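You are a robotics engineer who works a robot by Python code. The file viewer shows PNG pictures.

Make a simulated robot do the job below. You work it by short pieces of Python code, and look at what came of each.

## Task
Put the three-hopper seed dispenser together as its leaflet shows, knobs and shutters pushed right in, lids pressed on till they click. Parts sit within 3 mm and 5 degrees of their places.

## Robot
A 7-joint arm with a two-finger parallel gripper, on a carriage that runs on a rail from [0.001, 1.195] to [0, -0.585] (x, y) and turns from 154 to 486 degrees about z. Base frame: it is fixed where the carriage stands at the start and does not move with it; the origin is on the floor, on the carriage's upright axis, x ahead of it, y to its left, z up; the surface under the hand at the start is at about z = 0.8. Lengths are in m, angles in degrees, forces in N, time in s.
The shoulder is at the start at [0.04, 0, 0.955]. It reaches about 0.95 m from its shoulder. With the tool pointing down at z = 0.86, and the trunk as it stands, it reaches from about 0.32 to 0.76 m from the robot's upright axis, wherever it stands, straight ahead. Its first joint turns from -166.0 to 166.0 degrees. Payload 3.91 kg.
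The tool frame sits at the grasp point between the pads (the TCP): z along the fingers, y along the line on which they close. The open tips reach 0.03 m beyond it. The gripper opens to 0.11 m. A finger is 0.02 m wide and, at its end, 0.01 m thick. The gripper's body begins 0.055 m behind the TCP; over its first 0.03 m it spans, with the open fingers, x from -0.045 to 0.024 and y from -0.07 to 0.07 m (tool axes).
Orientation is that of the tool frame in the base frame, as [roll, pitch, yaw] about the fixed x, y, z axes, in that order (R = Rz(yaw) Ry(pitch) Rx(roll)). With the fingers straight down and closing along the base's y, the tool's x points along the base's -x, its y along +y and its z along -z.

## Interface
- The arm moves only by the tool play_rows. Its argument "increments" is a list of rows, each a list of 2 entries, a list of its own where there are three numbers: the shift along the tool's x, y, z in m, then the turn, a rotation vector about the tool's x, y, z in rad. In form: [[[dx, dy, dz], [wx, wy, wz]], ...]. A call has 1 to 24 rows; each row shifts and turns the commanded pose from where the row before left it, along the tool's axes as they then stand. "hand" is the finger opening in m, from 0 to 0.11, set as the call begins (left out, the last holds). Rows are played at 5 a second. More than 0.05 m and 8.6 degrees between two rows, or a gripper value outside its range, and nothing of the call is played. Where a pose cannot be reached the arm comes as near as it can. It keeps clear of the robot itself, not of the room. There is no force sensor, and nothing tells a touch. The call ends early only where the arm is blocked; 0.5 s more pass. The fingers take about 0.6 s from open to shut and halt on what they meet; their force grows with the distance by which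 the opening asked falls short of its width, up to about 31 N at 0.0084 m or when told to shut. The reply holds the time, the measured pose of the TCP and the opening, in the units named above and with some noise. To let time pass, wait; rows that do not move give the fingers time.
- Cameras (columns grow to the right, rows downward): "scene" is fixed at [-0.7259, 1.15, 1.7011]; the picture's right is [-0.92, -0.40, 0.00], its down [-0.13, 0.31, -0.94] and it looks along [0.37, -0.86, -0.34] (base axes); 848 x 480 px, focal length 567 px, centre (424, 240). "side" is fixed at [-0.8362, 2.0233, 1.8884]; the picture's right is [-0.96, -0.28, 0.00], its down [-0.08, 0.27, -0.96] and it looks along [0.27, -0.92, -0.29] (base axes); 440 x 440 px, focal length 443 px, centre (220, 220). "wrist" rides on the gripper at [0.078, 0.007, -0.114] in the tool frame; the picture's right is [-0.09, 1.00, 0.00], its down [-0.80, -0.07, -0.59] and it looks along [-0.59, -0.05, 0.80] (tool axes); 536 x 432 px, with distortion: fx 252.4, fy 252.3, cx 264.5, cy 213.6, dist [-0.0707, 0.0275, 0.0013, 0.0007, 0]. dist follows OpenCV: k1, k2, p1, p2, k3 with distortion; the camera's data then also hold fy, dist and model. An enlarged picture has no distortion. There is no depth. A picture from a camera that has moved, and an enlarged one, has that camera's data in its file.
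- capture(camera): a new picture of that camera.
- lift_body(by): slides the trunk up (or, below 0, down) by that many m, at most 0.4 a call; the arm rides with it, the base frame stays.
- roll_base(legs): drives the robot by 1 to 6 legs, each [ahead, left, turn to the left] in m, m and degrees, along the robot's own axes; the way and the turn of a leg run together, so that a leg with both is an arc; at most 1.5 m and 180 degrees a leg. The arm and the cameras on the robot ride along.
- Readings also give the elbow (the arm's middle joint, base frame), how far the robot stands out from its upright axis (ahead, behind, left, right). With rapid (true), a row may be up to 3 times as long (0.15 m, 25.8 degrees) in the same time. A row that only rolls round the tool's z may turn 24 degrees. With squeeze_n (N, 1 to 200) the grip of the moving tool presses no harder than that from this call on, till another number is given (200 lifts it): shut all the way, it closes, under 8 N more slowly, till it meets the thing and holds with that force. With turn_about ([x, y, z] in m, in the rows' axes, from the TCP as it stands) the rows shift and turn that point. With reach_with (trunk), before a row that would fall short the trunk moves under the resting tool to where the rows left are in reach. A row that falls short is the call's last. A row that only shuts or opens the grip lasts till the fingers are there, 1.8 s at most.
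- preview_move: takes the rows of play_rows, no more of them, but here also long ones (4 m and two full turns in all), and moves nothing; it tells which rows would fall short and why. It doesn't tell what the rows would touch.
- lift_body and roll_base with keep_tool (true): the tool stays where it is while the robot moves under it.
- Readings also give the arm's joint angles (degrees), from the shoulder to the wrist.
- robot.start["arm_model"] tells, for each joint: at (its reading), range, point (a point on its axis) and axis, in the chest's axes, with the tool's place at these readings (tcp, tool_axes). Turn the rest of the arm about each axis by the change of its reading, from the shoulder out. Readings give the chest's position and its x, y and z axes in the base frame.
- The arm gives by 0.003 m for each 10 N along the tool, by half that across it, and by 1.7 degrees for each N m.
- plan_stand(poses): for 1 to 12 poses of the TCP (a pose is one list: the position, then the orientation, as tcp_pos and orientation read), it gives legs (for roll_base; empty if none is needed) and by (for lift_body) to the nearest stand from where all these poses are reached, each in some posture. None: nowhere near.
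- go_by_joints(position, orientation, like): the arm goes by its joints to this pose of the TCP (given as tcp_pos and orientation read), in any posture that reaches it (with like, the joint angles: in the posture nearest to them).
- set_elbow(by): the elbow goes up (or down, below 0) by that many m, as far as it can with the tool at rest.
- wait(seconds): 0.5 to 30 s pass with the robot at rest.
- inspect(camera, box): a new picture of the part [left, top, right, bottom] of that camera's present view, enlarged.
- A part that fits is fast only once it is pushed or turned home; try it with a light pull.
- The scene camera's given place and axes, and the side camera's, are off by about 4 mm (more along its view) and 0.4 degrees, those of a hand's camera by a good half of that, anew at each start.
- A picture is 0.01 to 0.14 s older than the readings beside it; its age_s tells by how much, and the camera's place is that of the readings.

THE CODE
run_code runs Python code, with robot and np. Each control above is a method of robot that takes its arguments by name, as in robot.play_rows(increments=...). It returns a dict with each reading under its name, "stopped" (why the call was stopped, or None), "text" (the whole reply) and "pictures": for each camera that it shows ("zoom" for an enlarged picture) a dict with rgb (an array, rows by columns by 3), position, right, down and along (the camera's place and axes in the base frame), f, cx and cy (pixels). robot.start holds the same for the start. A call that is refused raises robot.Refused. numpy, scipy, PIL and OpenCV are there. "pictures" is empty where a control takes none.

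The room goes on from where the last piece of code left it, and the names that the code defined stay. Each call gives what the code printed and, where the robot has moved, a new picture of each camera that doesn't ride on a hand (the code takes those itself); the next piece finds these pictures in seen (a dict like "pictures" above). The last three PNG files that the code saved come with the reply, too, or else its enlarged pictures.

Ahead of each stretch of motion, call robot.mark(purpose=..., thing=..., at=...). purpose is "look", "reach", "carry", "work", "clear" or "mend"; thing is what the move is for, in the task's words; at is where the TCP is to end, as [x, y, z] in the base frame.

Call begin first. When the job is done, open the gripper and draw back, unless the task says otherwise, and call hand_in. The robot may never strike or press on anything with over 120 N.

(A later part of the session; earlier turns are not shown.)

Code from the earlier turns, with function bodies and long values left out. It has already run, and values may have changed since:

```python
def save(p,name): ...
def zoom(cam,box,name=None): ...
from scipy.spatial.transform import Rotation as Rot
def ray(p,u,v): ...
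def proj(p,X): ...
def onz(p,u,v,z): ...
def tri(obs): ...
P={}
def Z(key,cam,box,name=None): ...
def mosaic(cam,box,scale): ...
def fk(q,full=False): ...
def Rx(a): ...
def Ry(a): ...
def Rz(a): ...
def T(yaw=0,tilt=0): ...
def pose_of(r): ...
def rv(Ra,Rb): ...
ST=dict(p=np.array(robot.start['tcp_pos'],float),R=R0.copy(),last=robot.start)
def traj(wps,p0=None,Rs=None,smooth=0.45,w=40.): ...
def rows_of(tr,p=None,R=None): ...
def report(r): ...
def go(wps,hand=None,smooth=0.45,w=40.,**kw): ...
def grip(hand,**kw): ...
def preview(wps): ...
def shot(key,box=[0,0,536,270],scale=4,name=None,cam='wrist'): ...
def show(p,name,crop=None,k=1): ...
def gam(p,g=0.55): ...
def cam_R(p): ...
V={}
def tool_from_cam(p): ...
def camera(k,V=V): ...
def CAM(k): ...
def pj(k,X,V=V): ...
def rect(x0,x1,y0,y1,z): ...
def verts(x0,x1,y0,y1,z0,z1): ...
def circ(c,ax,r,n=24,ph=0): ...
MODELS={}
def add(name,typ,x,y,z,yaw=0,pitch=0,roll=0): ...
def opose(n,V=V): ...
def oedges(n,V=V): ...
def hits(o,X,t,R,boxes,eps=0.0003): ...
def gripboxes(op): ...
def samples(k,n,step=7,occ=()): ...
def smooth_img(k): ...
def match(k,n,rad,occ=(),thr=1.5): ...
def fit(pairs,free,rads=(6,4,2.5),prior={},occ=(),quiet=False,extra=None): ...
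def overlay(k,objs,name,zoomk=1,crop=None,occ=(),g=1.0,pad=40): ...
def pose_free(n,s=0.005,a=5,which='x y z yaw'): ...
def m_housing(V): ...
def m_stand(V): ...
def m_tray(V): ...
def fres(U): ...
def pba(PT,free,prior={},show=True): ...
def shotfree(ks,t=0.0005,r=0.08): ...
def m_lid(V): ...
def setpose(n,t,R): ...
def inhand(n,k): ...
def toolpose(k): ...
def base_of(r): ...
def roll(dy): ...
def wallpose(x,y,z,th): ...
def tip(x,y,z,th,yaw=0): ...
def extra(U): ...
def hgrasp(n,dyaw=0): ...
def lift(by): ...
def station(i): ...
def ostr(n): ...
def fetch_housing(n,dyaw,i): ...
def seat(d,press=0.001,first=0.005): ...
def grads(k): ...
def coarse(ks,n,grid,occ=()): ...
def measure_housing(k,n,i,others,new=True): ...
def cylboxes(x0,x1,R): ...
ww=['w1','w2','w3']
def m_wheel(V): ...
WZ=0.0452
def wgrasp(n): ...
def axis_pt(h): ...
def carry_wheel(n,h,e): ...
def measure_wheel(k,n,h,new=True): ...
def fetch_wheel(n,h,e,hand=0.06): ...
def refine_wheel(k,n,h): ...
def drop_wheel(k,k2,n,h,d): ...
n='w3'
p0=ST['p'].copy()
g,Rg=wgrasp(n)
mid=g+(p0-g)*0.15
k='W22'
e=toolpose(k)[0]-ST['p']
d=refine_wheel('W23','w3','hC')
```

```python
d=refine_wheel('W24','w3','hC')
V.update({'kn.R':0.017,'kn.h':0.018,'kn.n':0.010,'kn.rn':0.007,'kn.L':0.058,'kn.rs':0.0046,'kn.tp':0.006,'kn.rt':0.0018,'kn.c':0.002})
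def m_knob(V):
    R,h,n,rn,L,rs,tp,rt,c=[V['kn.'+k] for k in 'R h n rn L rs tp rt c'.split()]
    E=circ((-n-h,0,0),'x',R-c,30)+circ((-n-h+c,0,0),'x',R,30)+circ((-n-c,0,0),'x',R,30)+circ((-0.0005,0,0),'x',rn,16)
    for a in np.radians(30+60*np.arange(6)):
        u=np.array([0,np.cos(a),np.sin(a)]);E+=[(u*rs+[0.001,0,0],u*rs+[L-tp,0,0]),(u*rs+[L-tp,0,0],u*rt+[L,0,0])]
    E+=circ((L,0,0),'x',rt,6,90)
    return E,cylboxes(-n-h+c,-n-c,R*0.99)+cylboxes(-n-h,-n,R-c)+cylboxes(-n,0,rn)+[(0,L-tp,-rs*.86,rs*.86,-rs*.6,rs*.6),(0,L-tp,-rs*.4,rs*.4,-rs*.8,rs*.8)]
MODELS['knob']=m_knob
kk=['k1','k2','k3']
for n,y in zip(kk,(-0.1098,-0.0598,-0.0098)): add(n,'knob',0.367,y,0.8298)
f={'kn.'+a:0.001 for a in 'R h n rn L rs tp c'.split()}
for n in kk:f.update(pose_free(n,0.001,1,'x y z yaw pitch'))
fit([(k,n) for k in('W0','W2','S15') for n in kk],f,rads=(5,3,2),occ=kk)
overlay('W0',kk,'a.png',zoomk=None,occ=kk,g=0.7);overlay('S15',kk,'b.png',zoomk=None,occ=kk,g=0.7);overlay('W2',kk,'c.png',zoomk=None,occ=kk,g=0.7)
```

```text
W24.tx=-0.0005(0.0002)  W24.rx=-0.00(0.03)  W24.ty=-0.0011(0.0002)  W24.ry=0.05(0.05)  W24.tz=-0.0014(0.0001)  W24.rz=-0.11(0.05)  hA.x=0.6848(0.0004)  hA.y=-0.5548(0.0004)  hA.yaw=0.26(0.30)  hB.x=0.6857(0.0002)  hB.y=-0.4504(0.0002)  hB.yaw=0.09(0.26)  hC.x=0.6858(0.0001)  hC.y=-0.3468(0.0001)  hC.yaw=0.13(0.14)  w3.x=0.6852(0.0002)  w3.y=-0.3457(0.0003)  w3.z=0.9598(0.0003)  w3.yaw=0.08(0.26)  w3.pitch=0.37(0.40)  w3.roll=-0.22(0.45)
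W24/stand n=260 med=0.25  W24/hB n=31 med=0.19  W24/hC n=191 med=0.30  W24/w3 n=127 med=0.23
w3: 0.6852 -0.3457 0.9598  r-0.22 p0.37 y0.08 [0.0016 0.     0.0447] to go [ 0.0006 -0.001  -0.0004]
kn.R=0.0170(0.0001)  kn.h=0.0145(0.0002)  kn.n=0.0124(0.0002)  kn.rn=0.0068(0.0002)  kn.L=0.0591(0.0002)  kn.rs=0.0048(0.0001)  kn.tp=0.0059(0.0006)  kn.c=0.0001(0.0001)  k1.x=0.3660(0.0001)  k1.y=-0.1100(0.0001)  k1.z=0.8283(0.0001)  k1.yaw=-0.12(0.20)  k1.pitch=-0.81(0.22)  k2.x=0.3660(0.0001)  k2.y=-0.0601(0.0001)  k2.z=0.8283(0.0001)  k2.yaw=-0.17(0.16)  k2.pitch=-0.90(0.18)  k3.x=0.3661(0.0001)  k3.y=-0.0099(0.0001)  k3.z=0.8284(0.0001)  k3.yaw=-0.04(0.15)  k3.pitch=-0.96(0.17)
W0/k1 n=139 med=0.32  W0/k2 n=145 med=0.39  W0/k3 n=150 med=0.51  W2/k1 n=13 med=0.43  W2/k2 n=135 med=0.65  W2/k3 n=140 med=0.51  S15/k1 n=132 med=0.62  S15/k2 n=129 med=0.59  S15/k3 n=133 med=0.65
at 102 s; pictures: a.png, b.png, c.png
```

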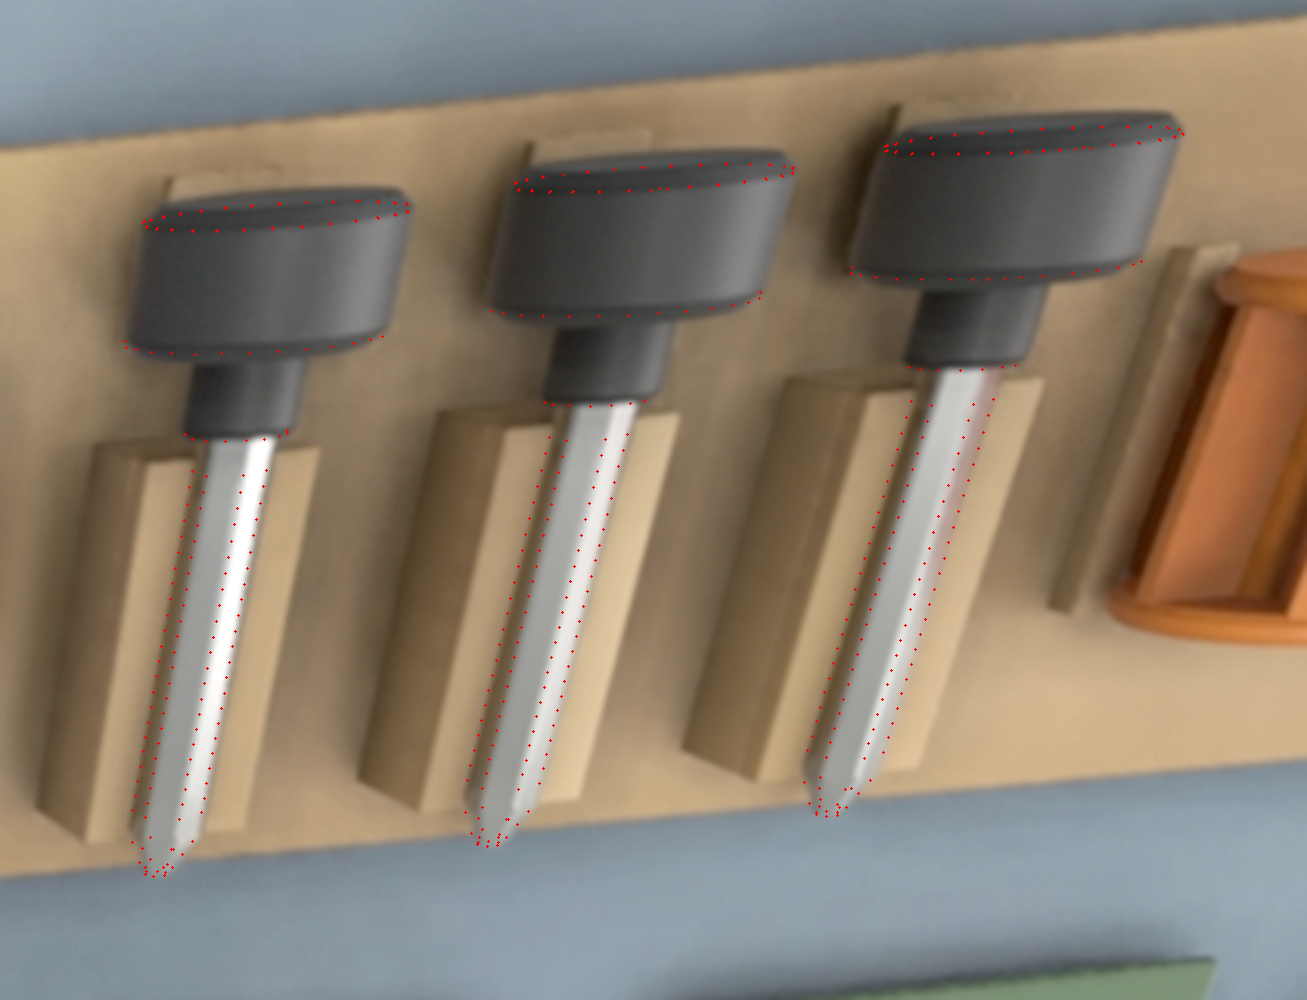

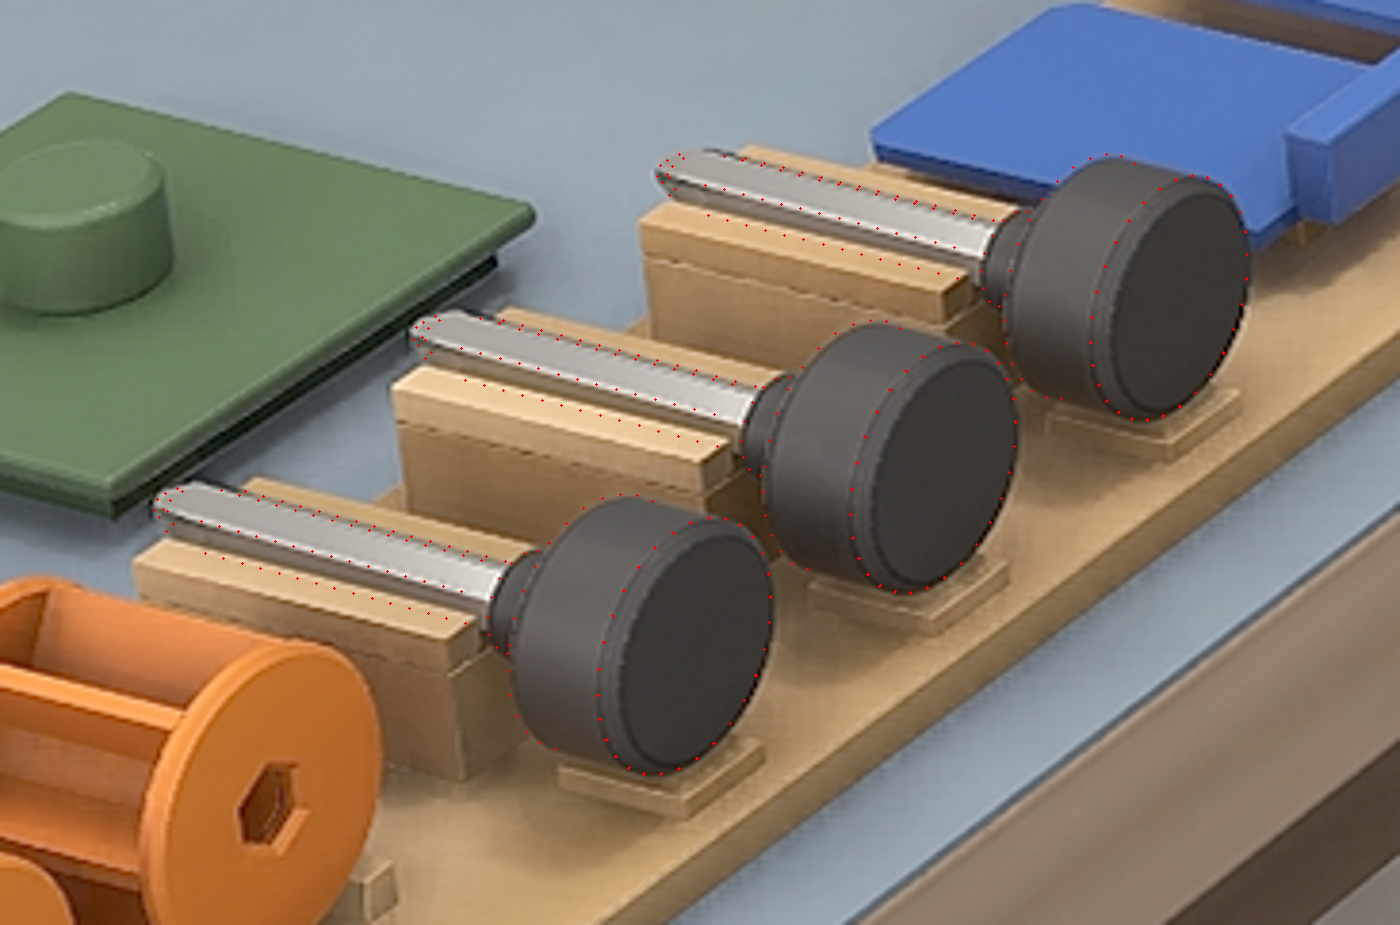

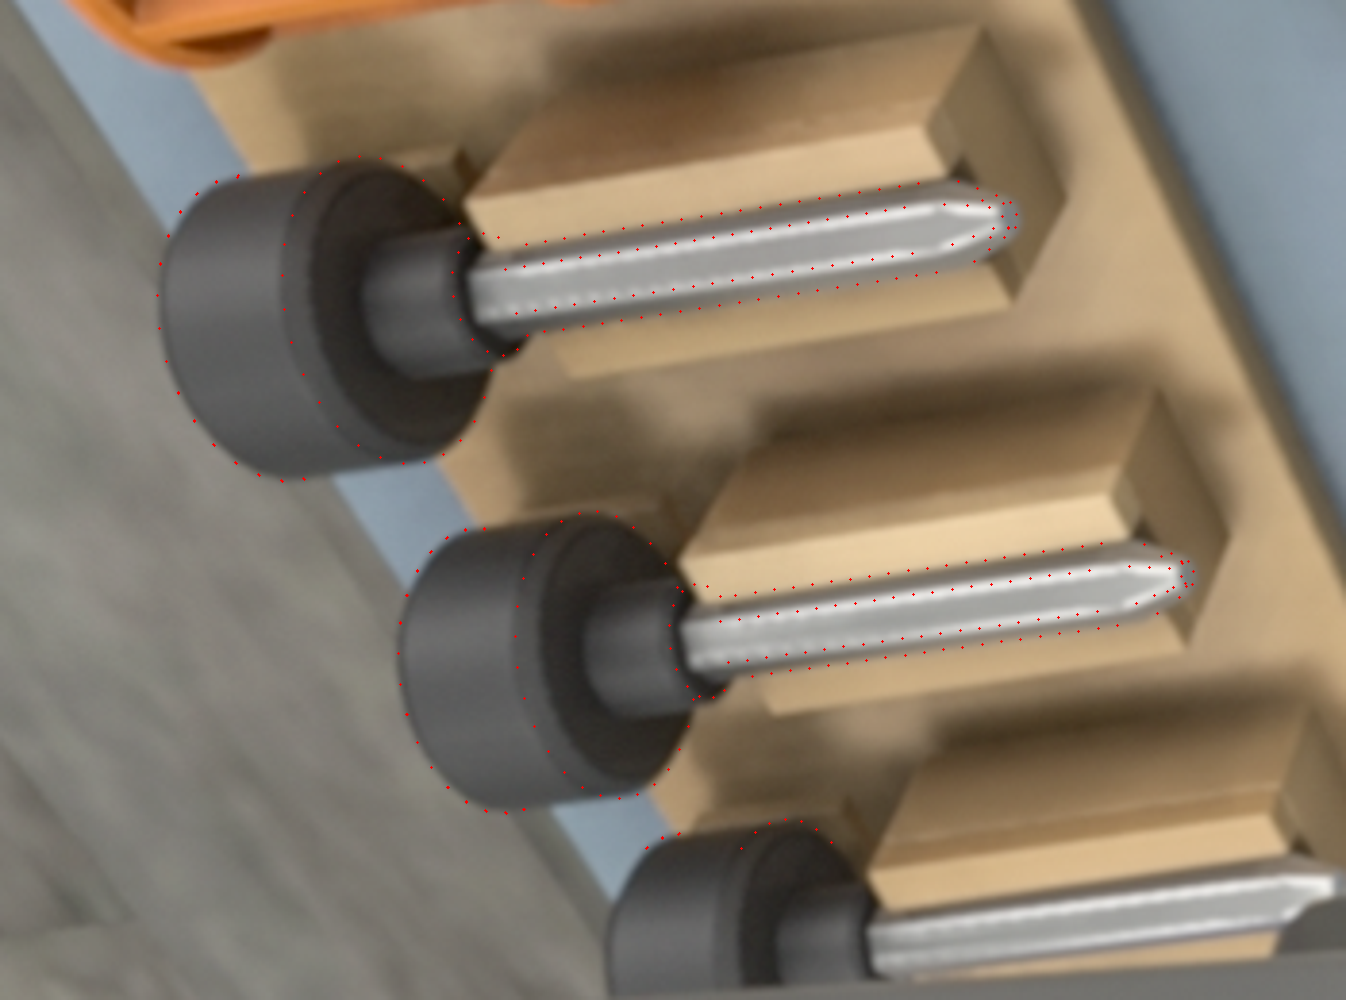

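```python
V.update({'kn.h':0.018,'kn.n':0.0105,'kn.c':0.002,'kn.rs':0.00465,'kn.rn':0.007})
KT=28
def kgrasp(n):
    t,R=opose(n);Rg=T(0,KT);return t+R@[-0.0195,0,0]-0.0235*Rg[:,2],Rg
g,Rg=kgrasp('k3')
preview([(ST['p']+[0,0,0.04],ST['R']),(g+[0,0,0.05],Rg),(g,Rg),(kgrasp('k1')[0],Rg),((0.56,-0.555,0.98),Rg),((0.627,-0.555,0.98),Rg)])
go([(ST['p']+[0.0003,-0.001,-0.0003],None,0.01)],smooth=0.25)
robot.mark(purpose='clear',thing='wheel',at=(ST['p']+[0,0,0.04]).tolist())
grip(0.052)
p0=ST['p'].copy()
robot.mark(purpose='reach',thing='knob',at=g.tolist())
go([(p0+[0,0,0.012],None,0.05),(p0+[0,0,0.04],None,0.12),(g+[0.025,-0.03,0.10],T(-8,KT*0.9),0.23),(g-0.04*Rg[:,2]*[0.4,1,1],Rg,0.14)])
k='W25';shot(k,[60,0,480,260],3)
show(P[k],'a.png')
shot('S25',[205,205,295,280],6,'b.png',cam='scene')
```

```text
every row is in reach
t=102.8 tcp [ 0.6856 -0.3482  1.0047] err mm [1. 1. 0.] rot err [-0.   0.3  0.1] open 0.0441 q [-10.2, 49.7, -14.1, 69.1, 12.1, 62.8, 85.3] chest [0.0014, -0.3754, 1.124]  
t=103.4 tcp [ 0.6855 -0.3487  1.0042] err mm [ 0.9  0.5 -0.5] rot err [-0.   0.3  0.1] open 0.0521 q [-10.1, 49.8, -14.1, 69.0, 12.1, 62.9, 85.2] chest [0.0014, -0.3754, 1.124]  
t=107.6 tcp [ 0.328  -0.0088  0.8843] err mm [-0.   1.1  0.1] rot err [-0.   0.1  0. ] open 0.0523 q [-89.8, 44.4, -32.2, 123.2, -32.4, 7.0, 99.6] chest [0.0012, -0.3753, 1.124]
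at 108 s; pictures: scene, side, a.png, b.png
```

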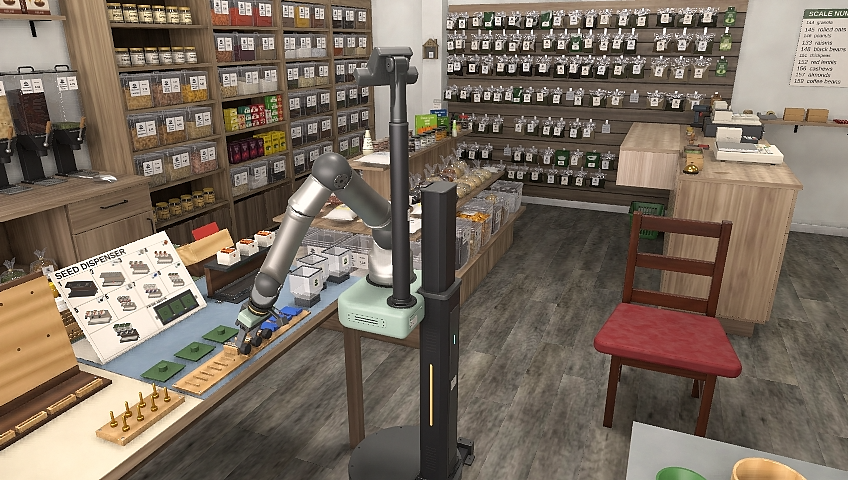

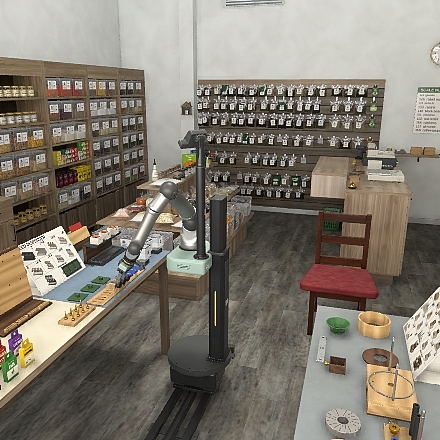

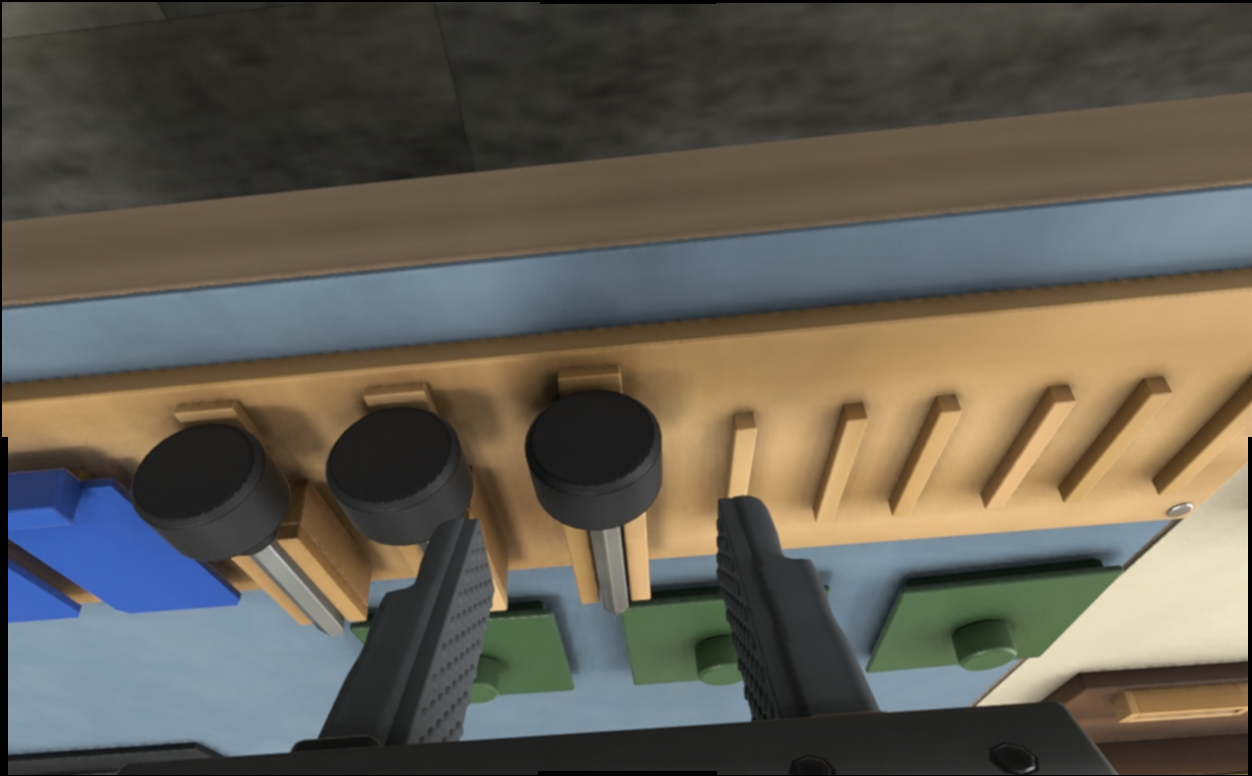

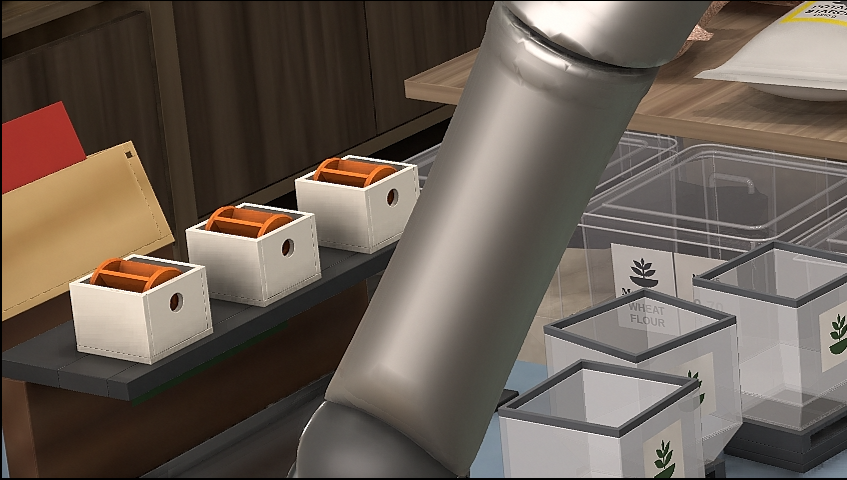

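```python
occ=['stand','hA','hB','hC']+ww
for n,h in zip(ww,('hA','hB','hC')):
    V[n+'.y']=V[h+'.y'];V[n+'.z']=axis_pt(h)[2];V[n+'.pitch']=V[n+'.yaw']=0
    fit([('S25',n)],{n+'.roll':4,n+'.x':0.001,n+'.z':0.0004},rads=(4,2),occ=occ)
overlay('S25',ww+['hA','hB','hC'],'b.png',zoomk=None,occ=occ)
fit([(k,n) for n in kk+['l2','l3']],shotfree([k],0.001,0.1),rads=(8,4,2.5),occ=kk);e=toolpose(k)[0]-ST['p'];print('tool',e)
f={'kn.'+a:0.0007 for a in 'R h n rn L rs tp c'.split()};f.update(shotfree([k],0.001,0.1));pr={a:0. for a in shotfree([k])}
for n in kk:f.update(pose_free(n,0.0005,0.7,'x y z yaw pitch'));f[n+'.roll']=3
fit([(q,n) for q in(k,'W0','W2','S15') for n in kk]+[(k,'l2'),(k,'l3')],f,prior=pr,rads=(2.5,1.8),occ=kk);e=toolpose(k)[0]-ST['p'];print('tool',e)
overlay(k,kk,'a.png',zoomk=None,occ=kk,g=0.6)
```

```text
w1.roll=-3.00(1.21)  w1.x=0.6856(0.0004)  w1.z=0.9588(0.0002)
S25/w1 n=51 med=0.23
w2.roll=-2.27(1.35)  w2.x=0.6860(0.0004)  w2.z=0.9592(0.0003)
S25/w2 n=47 med=0.33
w3.roll=-2.03(1.26)  w3.x=0.6860(0.0004)  w3.z=0.9590(0.0003)
S25/w3 n=46 med=0.30
W25.tx=-0.0012(0.0002)  W25.rx=0.14(0.05)  W25.ty=-0.0008(0.0002)  W25.ry=0.11(0.04)  W25.tz=0.0009(0.0001)  W25.rz=0.06(0.03)
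W25/k1 n=155 med=0.82  W25/k2 n=82 med=0.75  W25/k3 n=128 med=0.80  W25/l2 n=31 med=0.47  W25/l3 n=64 med=0.30
tool [ 0.0005  0.0006 -0.0004]
kn.R=0.0171(0.0001)  kn.h=0.0175(0.0001)  kn.n=0.0112(0.0002)  kn.rn=0.0070(0.0002)  kn.L=0.0592(0.0002)  kn.rs=0.0049(0.0000)  kn.tp=0.0058(0.0005)  kn.c=0.0018(0.0001)  W25.tx=-0.0010(0.0002)  W25.rx=0.06(0.06)  W25.ty=-0.0013(0.0003)  W25.ry=0.04(0.05)  W25.tz=0.0003(0.0002)  W25.rz=0.08(0.04)  k1.x=0.3659(0.0001)  k1.y=-0.1100(0.0001)  k1.z=0.8282(0.0001)  k1.yaw=-0.31(0.14)  k1.pitch=-0.93(0.16)  k1.roll=-2.34(1.21)  k2.x=0.3660(0.0001)  k2.y=-0.0601(0.0001)  k2.z=0.8282(0.0001)  k2.yaw=-0.17(0.13)  k2.pitch=-1.00(0.15)  k2.roll=-2.44(1.36)  k3.x=0.3661(0.0001)  k3.y=-0.0100(0.0001)  k3.z=0.8283(0.0001)  k3.yaw=-0.01(0.11)  k3.pitch=-1.12(0.14)  k3.roll=-1.49(1.17)
W25/k1 n=145 med=0.40  W25/k2 n=80 med=0.47  W25/k3 n=125 med=0.45  W0/k1 n=133 med=0.23  W0/k2 n=135 med=0.42  W0/k3 n=137 med=0.70  W2/k1 n=12 med=0.80  W2/k2 n=129 med=0.56  W2/k3 n=137 med=0.48  S15/k1 n=130 med=0.31  S15/k2 n=131 med=0.29  S15/k3 n=130 med=0.28  W25/l2 n=30 med=0.56  W25/l3 n=66 med=0.27
tool [-0.0001  0.0006 -0.0004]
at 108 s; pictures: b.png, a.png
```

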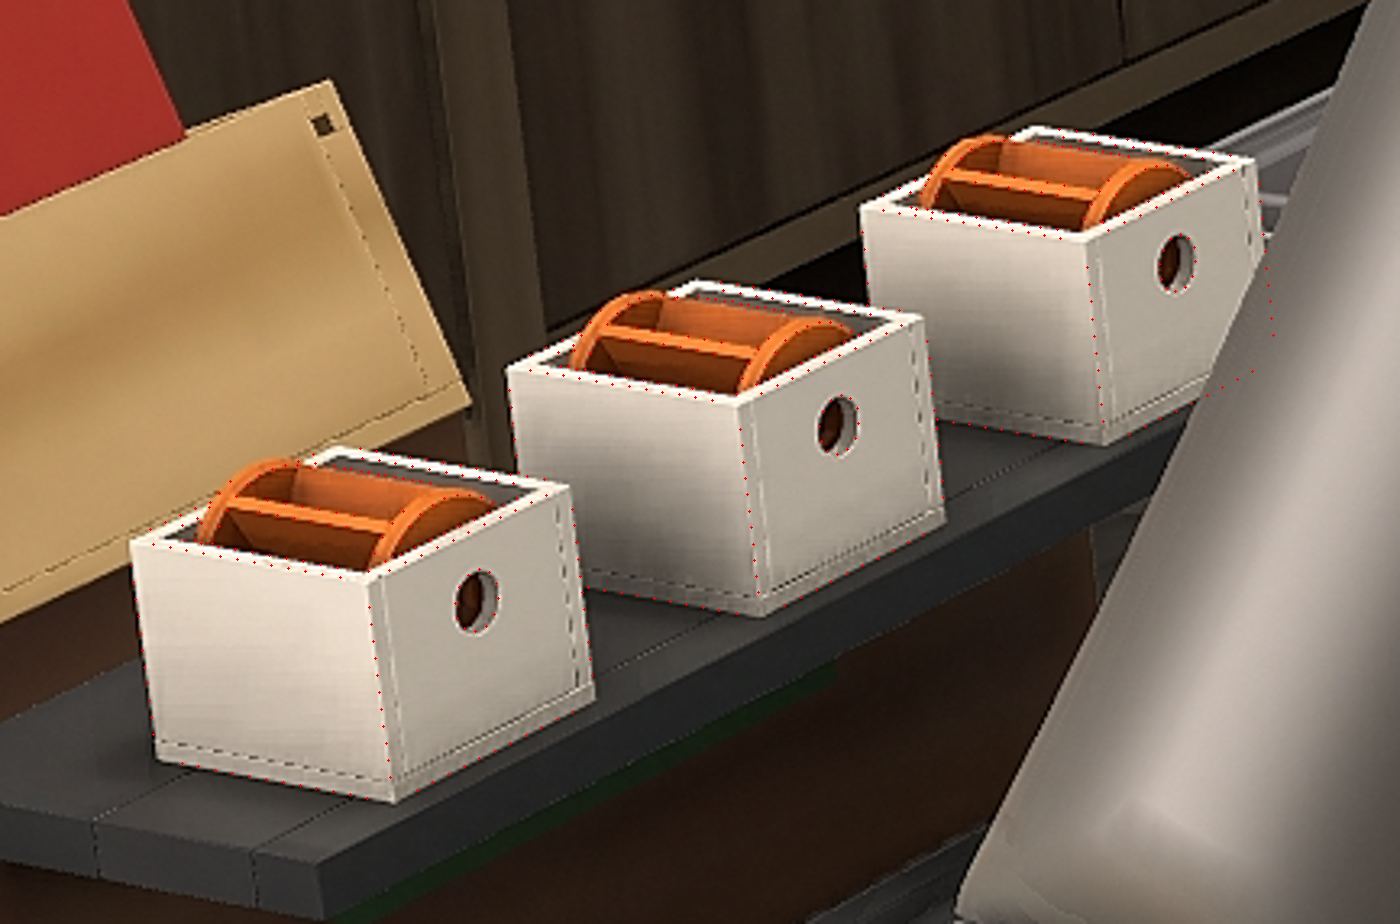

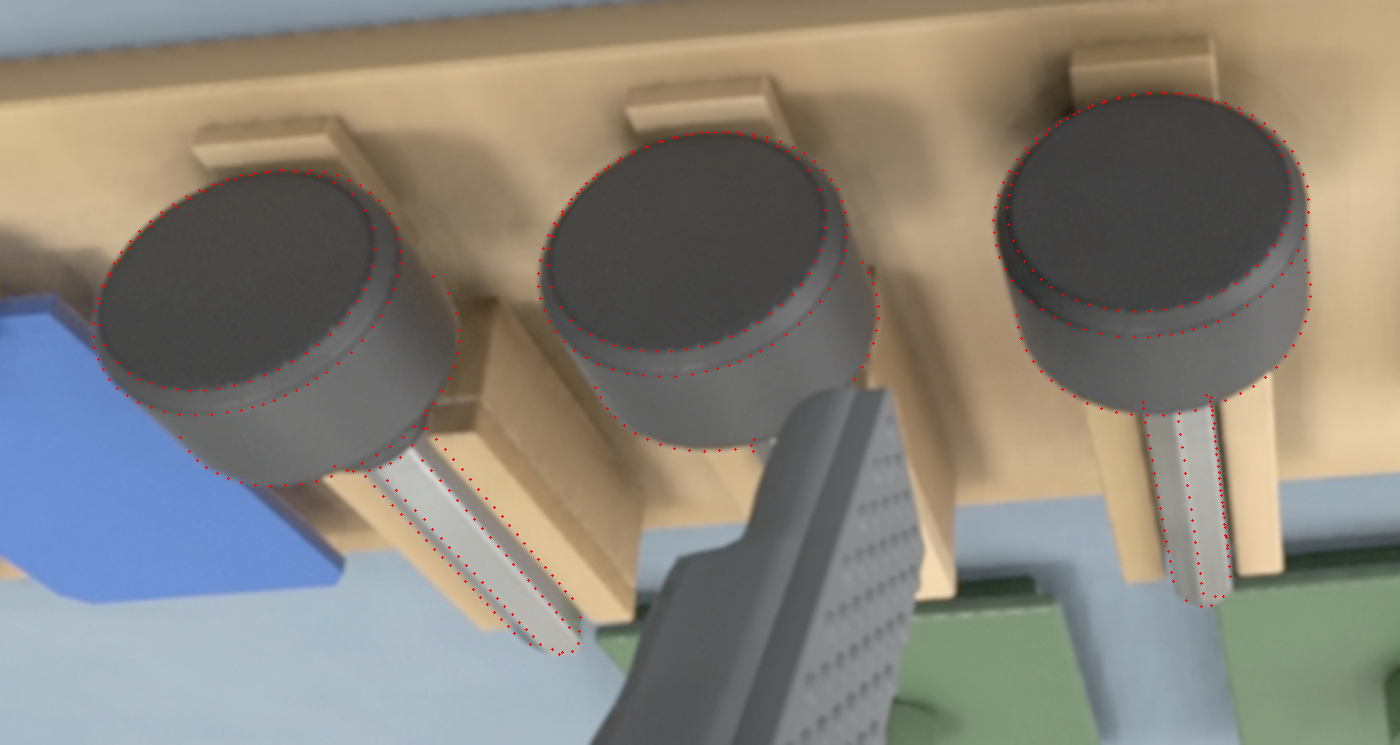

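```python
def held_pose_for(n_in,t,R):
    """tool pose that puts the held thing at t,R"""
    Rt=R@n_in[1].T;return t-Rt@n_in[0],Rt
def knob_target(h,gap):
    t,R=opose(h);return t+R@[-V['hs.a']-gap,0,V['hs.hz']-0.0002],R
def carry_knob(n,h,e):
    global KIN
    g,Rg=kgrasp(n);t,R=opose(n);KIN=(Rg.T@(t-g),Rg.T@Rot.from_euler('y',V[n+'.pitch'],degrees=True).as_matrix())
    r=grip(0.0);assert 0.030<r['opening']<0.036
    tgt,Rt=held_pose_for(KIN,*knob_target(h,0.0652))
    robot.mark(purpose='carry',thing='knob',at=tgt.tolist())
    p0=ST['p'].copy();mid=p0+(tgt-p0)*0.4;mid[2]=1.0
    go([(p0+[0,0,0.03],None,0.09),(mid,Rt,0.23),(tgt+[-0.03,0,0.004],Rt,0.22),(tgt,Rt,0.06)])
def measure_knob(k,n,h,new=True):
    s='S'+k[1:]
    if new:
        shot(k,[0,20,536,260],4);shot(s,[215,205,305,280],6,cam='scene');P[s]['tcp'],P[s]['Rt']=ST['p'].copy(),ST['R'].copy()
    occ=['stand','tray',n,'hA','hB','hC']+ww+[q for q in kk if V[q+'.z']>0.9]
    tt,Rt=toolpose(k);setpose(n,tt+Rt@KIN[0],Rt@KIN[1])
    fit([(k,o) for o in ('stand','hA','hB','hC')],shotfree([k],0.001,0.1),rads=(10,4,2.5),occ=occ);print('tool',toolpose(k)[0]-ST['p'])
    tt,Rt=toolpose(k);setpose(n,tt+Rt@KIN[0],Rt@KIN[1])
    coarse([k],n,{n+'.x':(0.0015,0.0005),n+'.z':(0.0015,0.0005)},occ)
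    fit([(k,n),(s,n)],{**pose_free(n,0.001,1,'x y z yaw pitch'),n+'.roll':2},rads=(5,2.5),occ=occ);print(ostr(n),inhand(n,k)[0])
    overlay(k,['stand',n,'hA','hB','hC'],'a.png',zoomk=None,occ=occ,g=0.7);overlay(s,[n,h],'b.png',zoomk=None,occ=occ,g=0.7)
    t,R=opose(n);th,Rh=opose(h);tipl=Rh.T@(t+R@[V['kn.L'],0,0]-axis_pt(h));shl=Rh.T@(t-axis_pt(h));print('tip in housing frame',tipl,'shoulder',shl)
g,Rg=kgrasp('k3')
go([(g-e-0.015*Rg[:,2]*[0.4,1,1],Rg,0.07),(g-e,Rg,0.05)],hand=0.040,smooth=0.3)
carry_knob('k3','hA',e)
measure_knob('W26','k3','hA')
```

```text
t=108.8 tcp [ 0.3356 -0.01    0.8503] err mm [-0.   0.6  1.2] rot err [-0.   0.1  0. ] open 0.0402 q [-89.3, 50.4, -32.6, 121.6, -31.0, 2.9, 100.4] chest [0.0014, -0.3754, 1.124]  
t=109.4 tcp [ 0.3356 -0.01    0.8504] err mm [-0.   0.6  1.3] rot err [-0.   0.1  0. ] open 0.0329 q [-89.4, 50.4, -32.6, 121.6, -31.0, 2.9, 100.4] chest [0.0014, -0.3754, 1.124]  
t=114.0 tcp [ 0.5613 -0.555   0.9787] err mm [-0.2  0.4 -1.2] rot err [-0.27 -0.02 -0.1 ] open 0.0329 q [55.6, 37.8, 41.3, 114.2, -51.6, 15.8, 21.4] chest [0.0009, -0.3751, 1.1265]  
W26.tx=-0.0014(0.0002)  W26.rx=-0.09(0.04)  W26.ty=-0.0025(0.0002)  W26.ry=0.17(0.03)  W26.tz=0.0005(0.0001)  W26.rz=0.00(0.02)
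W26/stand n=331 med=0.52  W26/hA n=28 med=0.47  W26/hB n=90 med=0.24  W26/hC n=187 med=0.55
tool [-0.0004  0.0002 -0.0024]
coarse {'k3.x': -0.0005, 'k3.z': -0.0005}
k3.x=0.5914(0.0002)  k3.y=-0.5551(0.0001)  k3.z=0.9558(0.0001)  k3.yaw=-0.02(0.13)  k3.pitch=-0.45(0.20)  k3.roll=-1.18(1.20)
W26/k3 n=172 med=0.75  S26/k3 n=74 med=0.53
k3: 0.5914 -0.5551 0.9558  r-1.18 p-0.45 y-0.02 [-0.017  -0.0002  0.0331]
tip in housing frame [-0.0342 -0.0002 -0.0028] shoulder [-0.0935  0.0001 -0.0033]
at 114 s; pictures: scene, side, a.png, b.png
```

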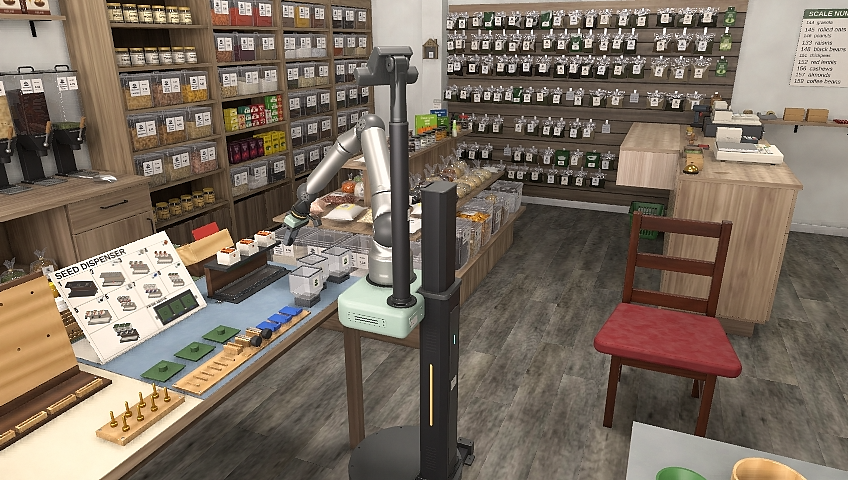

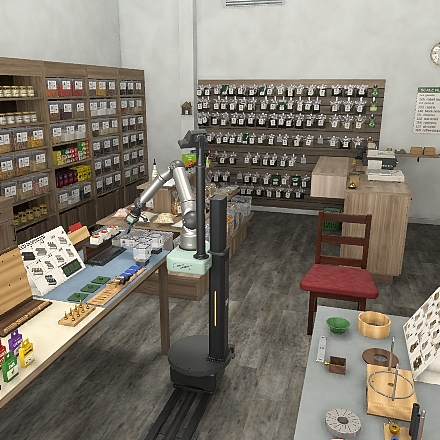

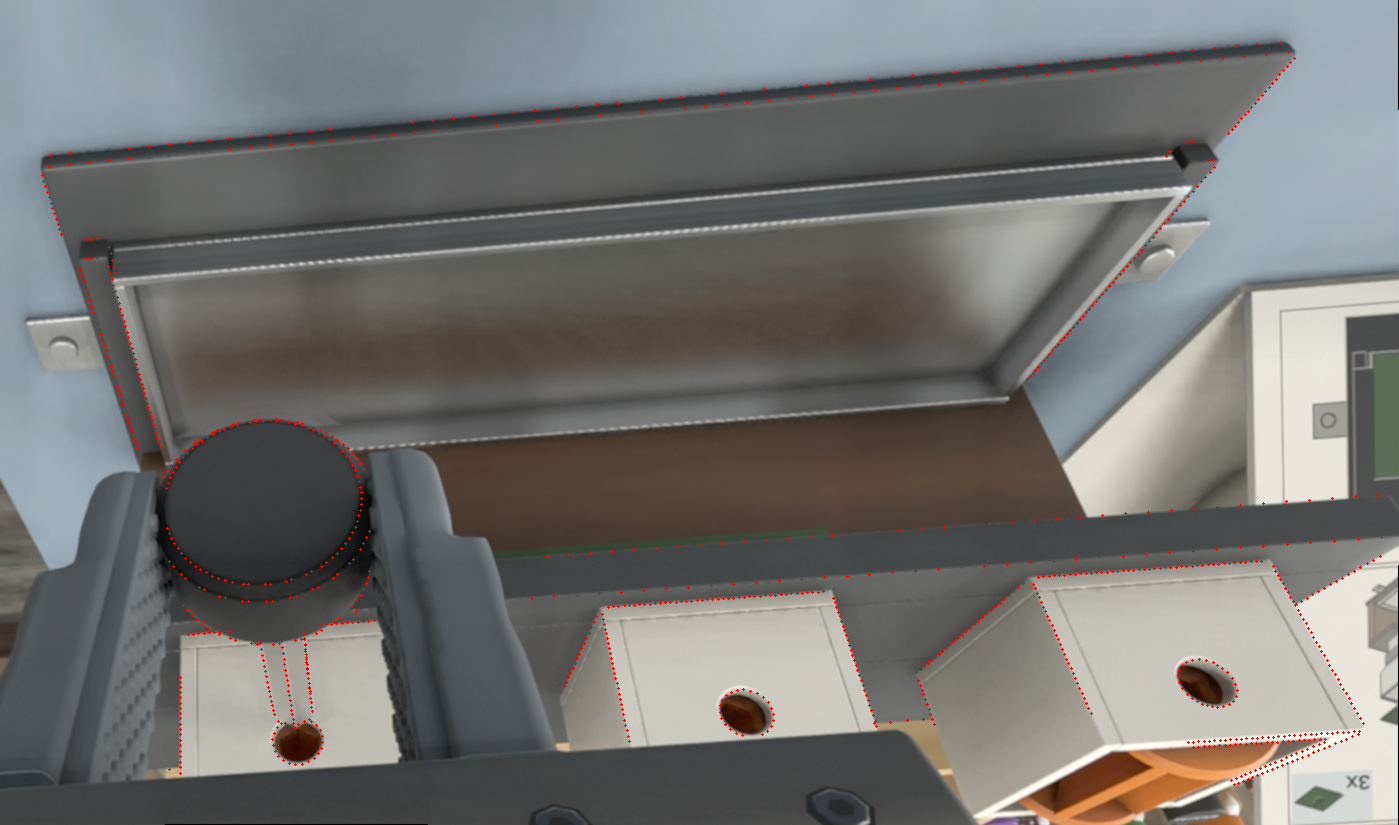

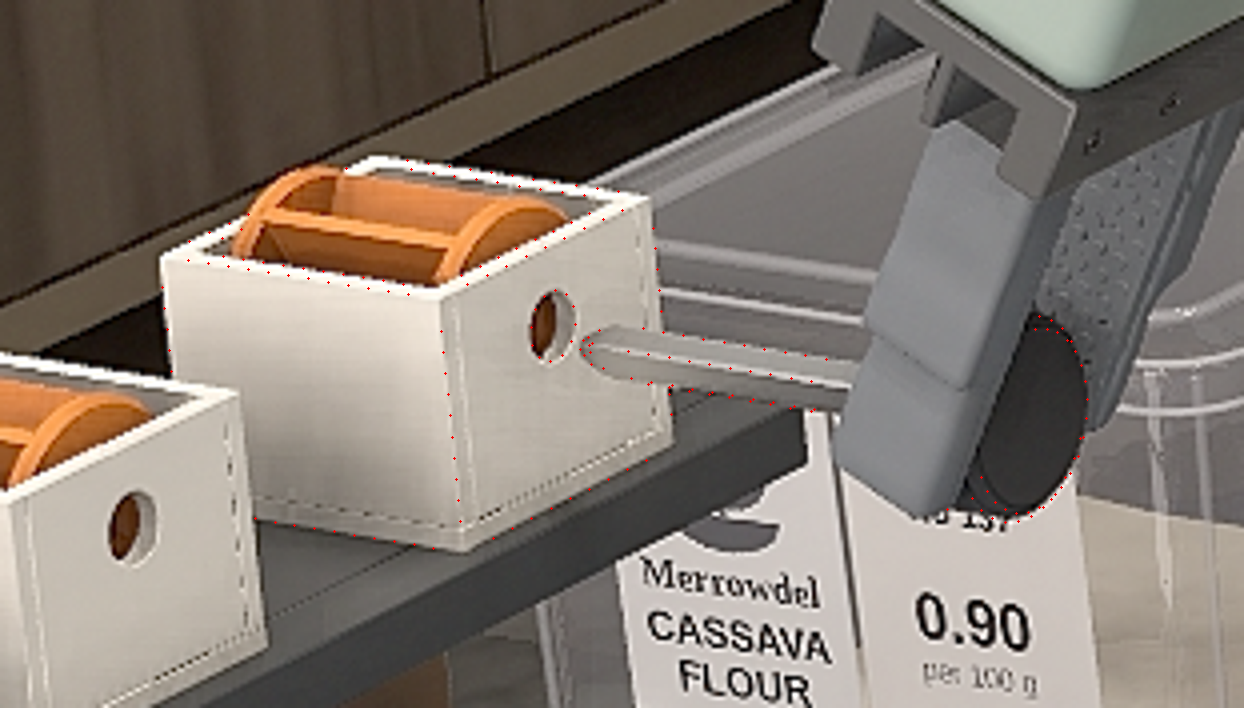

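```python
def knob_move(k,n,h,gaps,v=0.02,level=0.5,smooth=0.3):
    """moves so that the knob's shoulder is at the given gaps in front of the housing, on its axis"""
    t,R=opose(n);tt,Rt=toolpose(k);kin=inhand(n,k);W=[]
    for gap in gaps:
        t1,R1=knob_target(h,gap);R1=Rot.from_rotvec(Rot.from_matrix(R1@R.T).as_rotvec()*[0,level,level]).as_matrix()@R
        p1,Rt1=held_pose_for(kin,t1,R1);W.append((ST['p']+p1-tt,Rt1@Rt.T@ST['R'],v))
    return go(W,smooth=smooth)
KIN=inhand('k3','W26')
robot.mark(purpose='work',thing='knob',at=held_pose_for(KIN,*knob_target('hA',0))[0].tolist())
knob_move('W26','k3','hA',[0.0615,0.056],v=0.012)
measure_knob('W27','k3','hA')
```

```text
t=115.3 tcp [ 0.5719 -0.5531  0.9814] err mm [ 0.8  2.5 -1.7] rot err [-0.09 -0.25 -0.05] open 0.0329 q [55.2, 38.6, 42.0, 112.3, -50.9, 17.4, 20.7] chest [0.001, -0.375, 1.1265]  
W27.tx=-0.0002(0.0001)  W27.rx=0.01(0.03)  W27.ty=-0.0016(0.0002)  W27.ry=0.28(0.03)  W27.tz=0.0002(0.0001)  W27.rz=0.08(0.02)
W27/stand n=337 med=0.55  W27/hA n=20 med=0.15  W27/hB n=108 med=0.32  W27/hC n=228 med=0.55
tool [ 0.0005  0.0009 -0.0017]
coarse {'k3.x': 0.0, 'k3.z': 0.0}
k3.x=0.6017(0.0002)  k3.y=-0.5545(0.0001)  k3.z=0.9596(0.0001)  k3.yaw=0.33(0.10)  k3.pitch=-0.13(0.23)  k3.roll=-0.45(1.13)
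W27/k3 n=164 med=0.60  S27/k3 n=61 med=0.52
k3: 0.6017 -0.5545 0.9596  r-0.45 p-0.13 y0.33 [-0.0169  0.      0.0331]
tip in housing frame [-0.0239  0.0008  0.0006] shoulder [-0.0831  0.0008  0.0005]
at 115 s; pictures: scene, side, a.png, b.png
```

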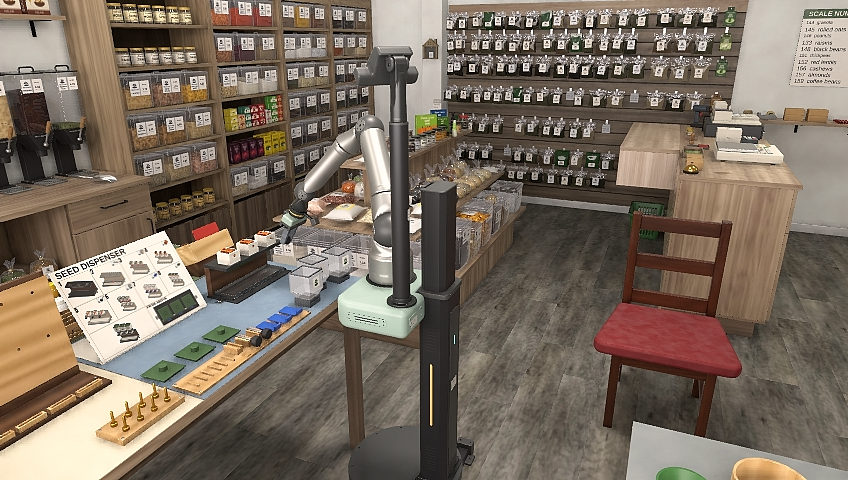

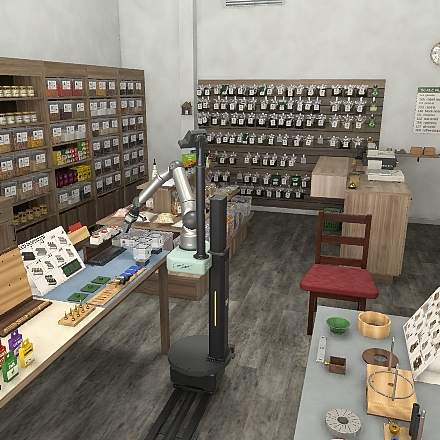

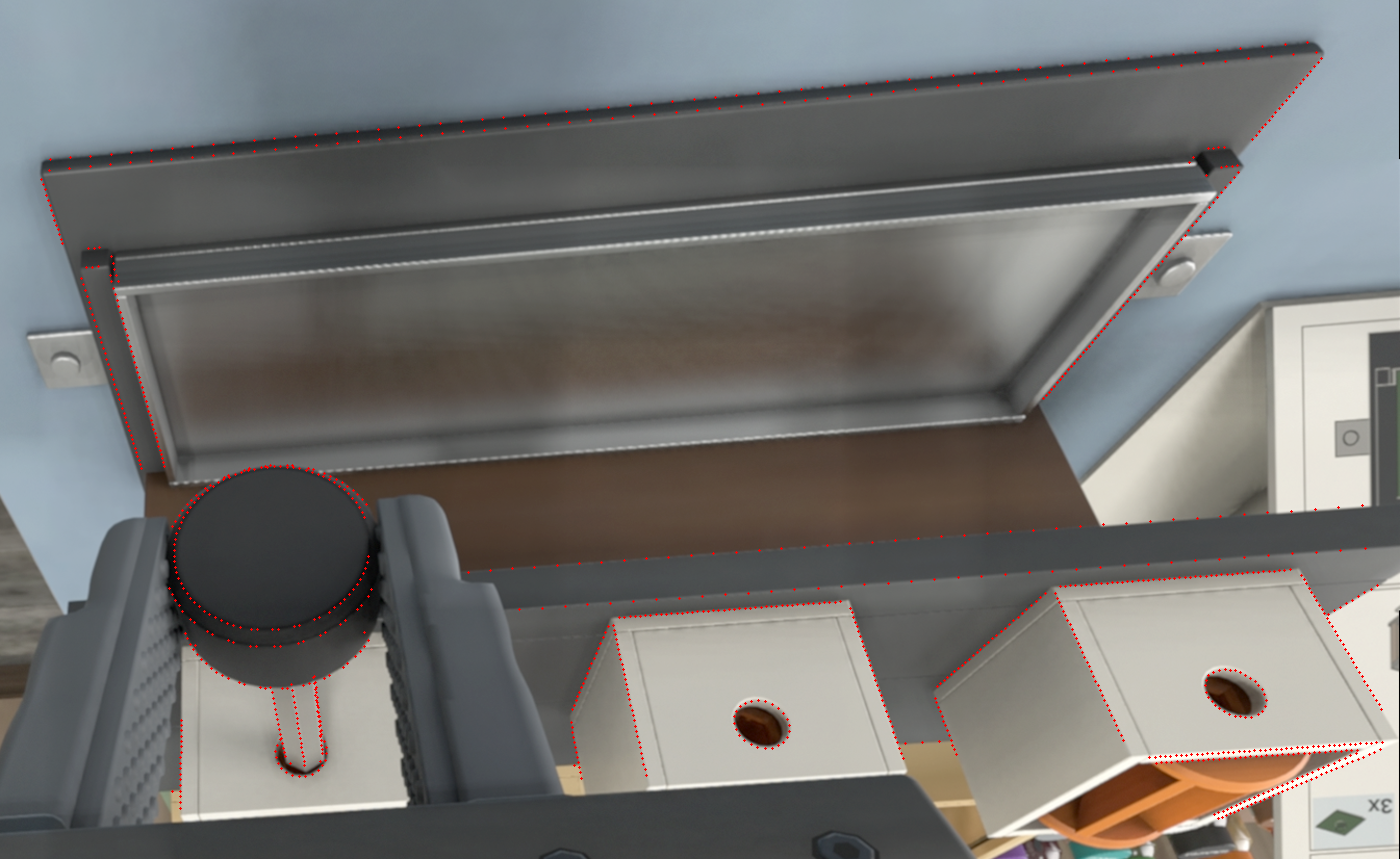

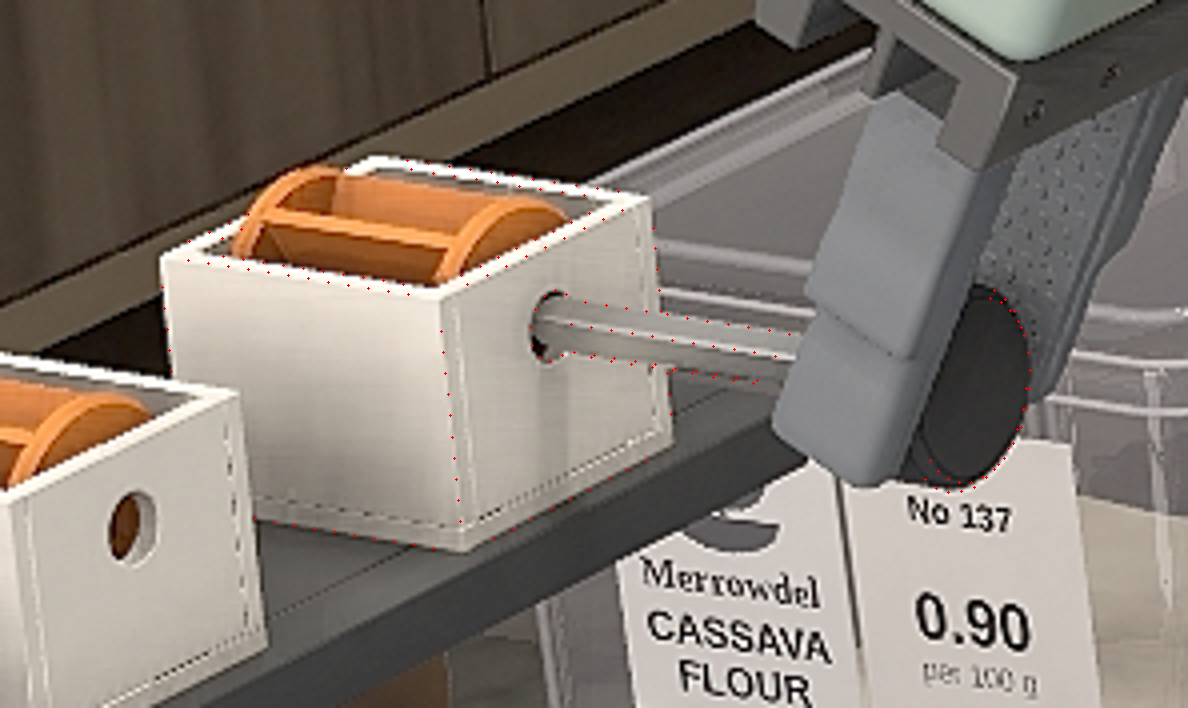

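```python
KIN=inhand('k3','W27')
knob_move('W27','k3','hA',[0.053,0.034],v=0.015)
measure_knob('W28','k3','hA')
```

```text
t=117.3 tcp [ 0.5933 -0.5545  0.9824] err mm [ 1.   1.7 -0.1] rot err [ 0.09  0.19 -0.02] open 0.0329 q [53.9, 41.2, 42.7, 107.9, -49.8, 20.6, 19.2] chest [0.001, -0.375, 1.1265]  
W28.tx=-0.0004(0.0001)  W28.rx=-0.03(0.03)  W28.ty=-0.0007(0.0001)  W28.ry=0.10(0.03)  W28.tz=-0.0002(0.0001)  W28.rz=0.01(0.01)
W28/stand n=342 med=0.44  W28/hA n=68 med=0.55  W28/hB n=192 med=0.59  W28/hC n=212 med=0.56
tool [ 0.0002  0.001  -0.0007]
coarse {'k3.x': 0.0, 'k3.z': 0.0}
k3.x=0.6224(0.0002)  k3.y=-0.5550(0.0001)  k3.z=0.9595(0.0002)  k3.yaw=0.28(0.14)  k3.pitch=0.79(0.26)  k3.roll=0.72(1.20)
W28/k3 n=151 med=0.41  S28/k3 n=53 med=0.36
k3: 0.6224 -0.5550 0.9595  r0.72 p0.79 y0.28 [-0.0168 -0.      0.0333]
tip in housing frame [-0.0032  0.0001 -0.0004] shoulder [-0.0625  0.0001  0.0004]
at 117 s; pictures: scene, side, a.png, b.png
```

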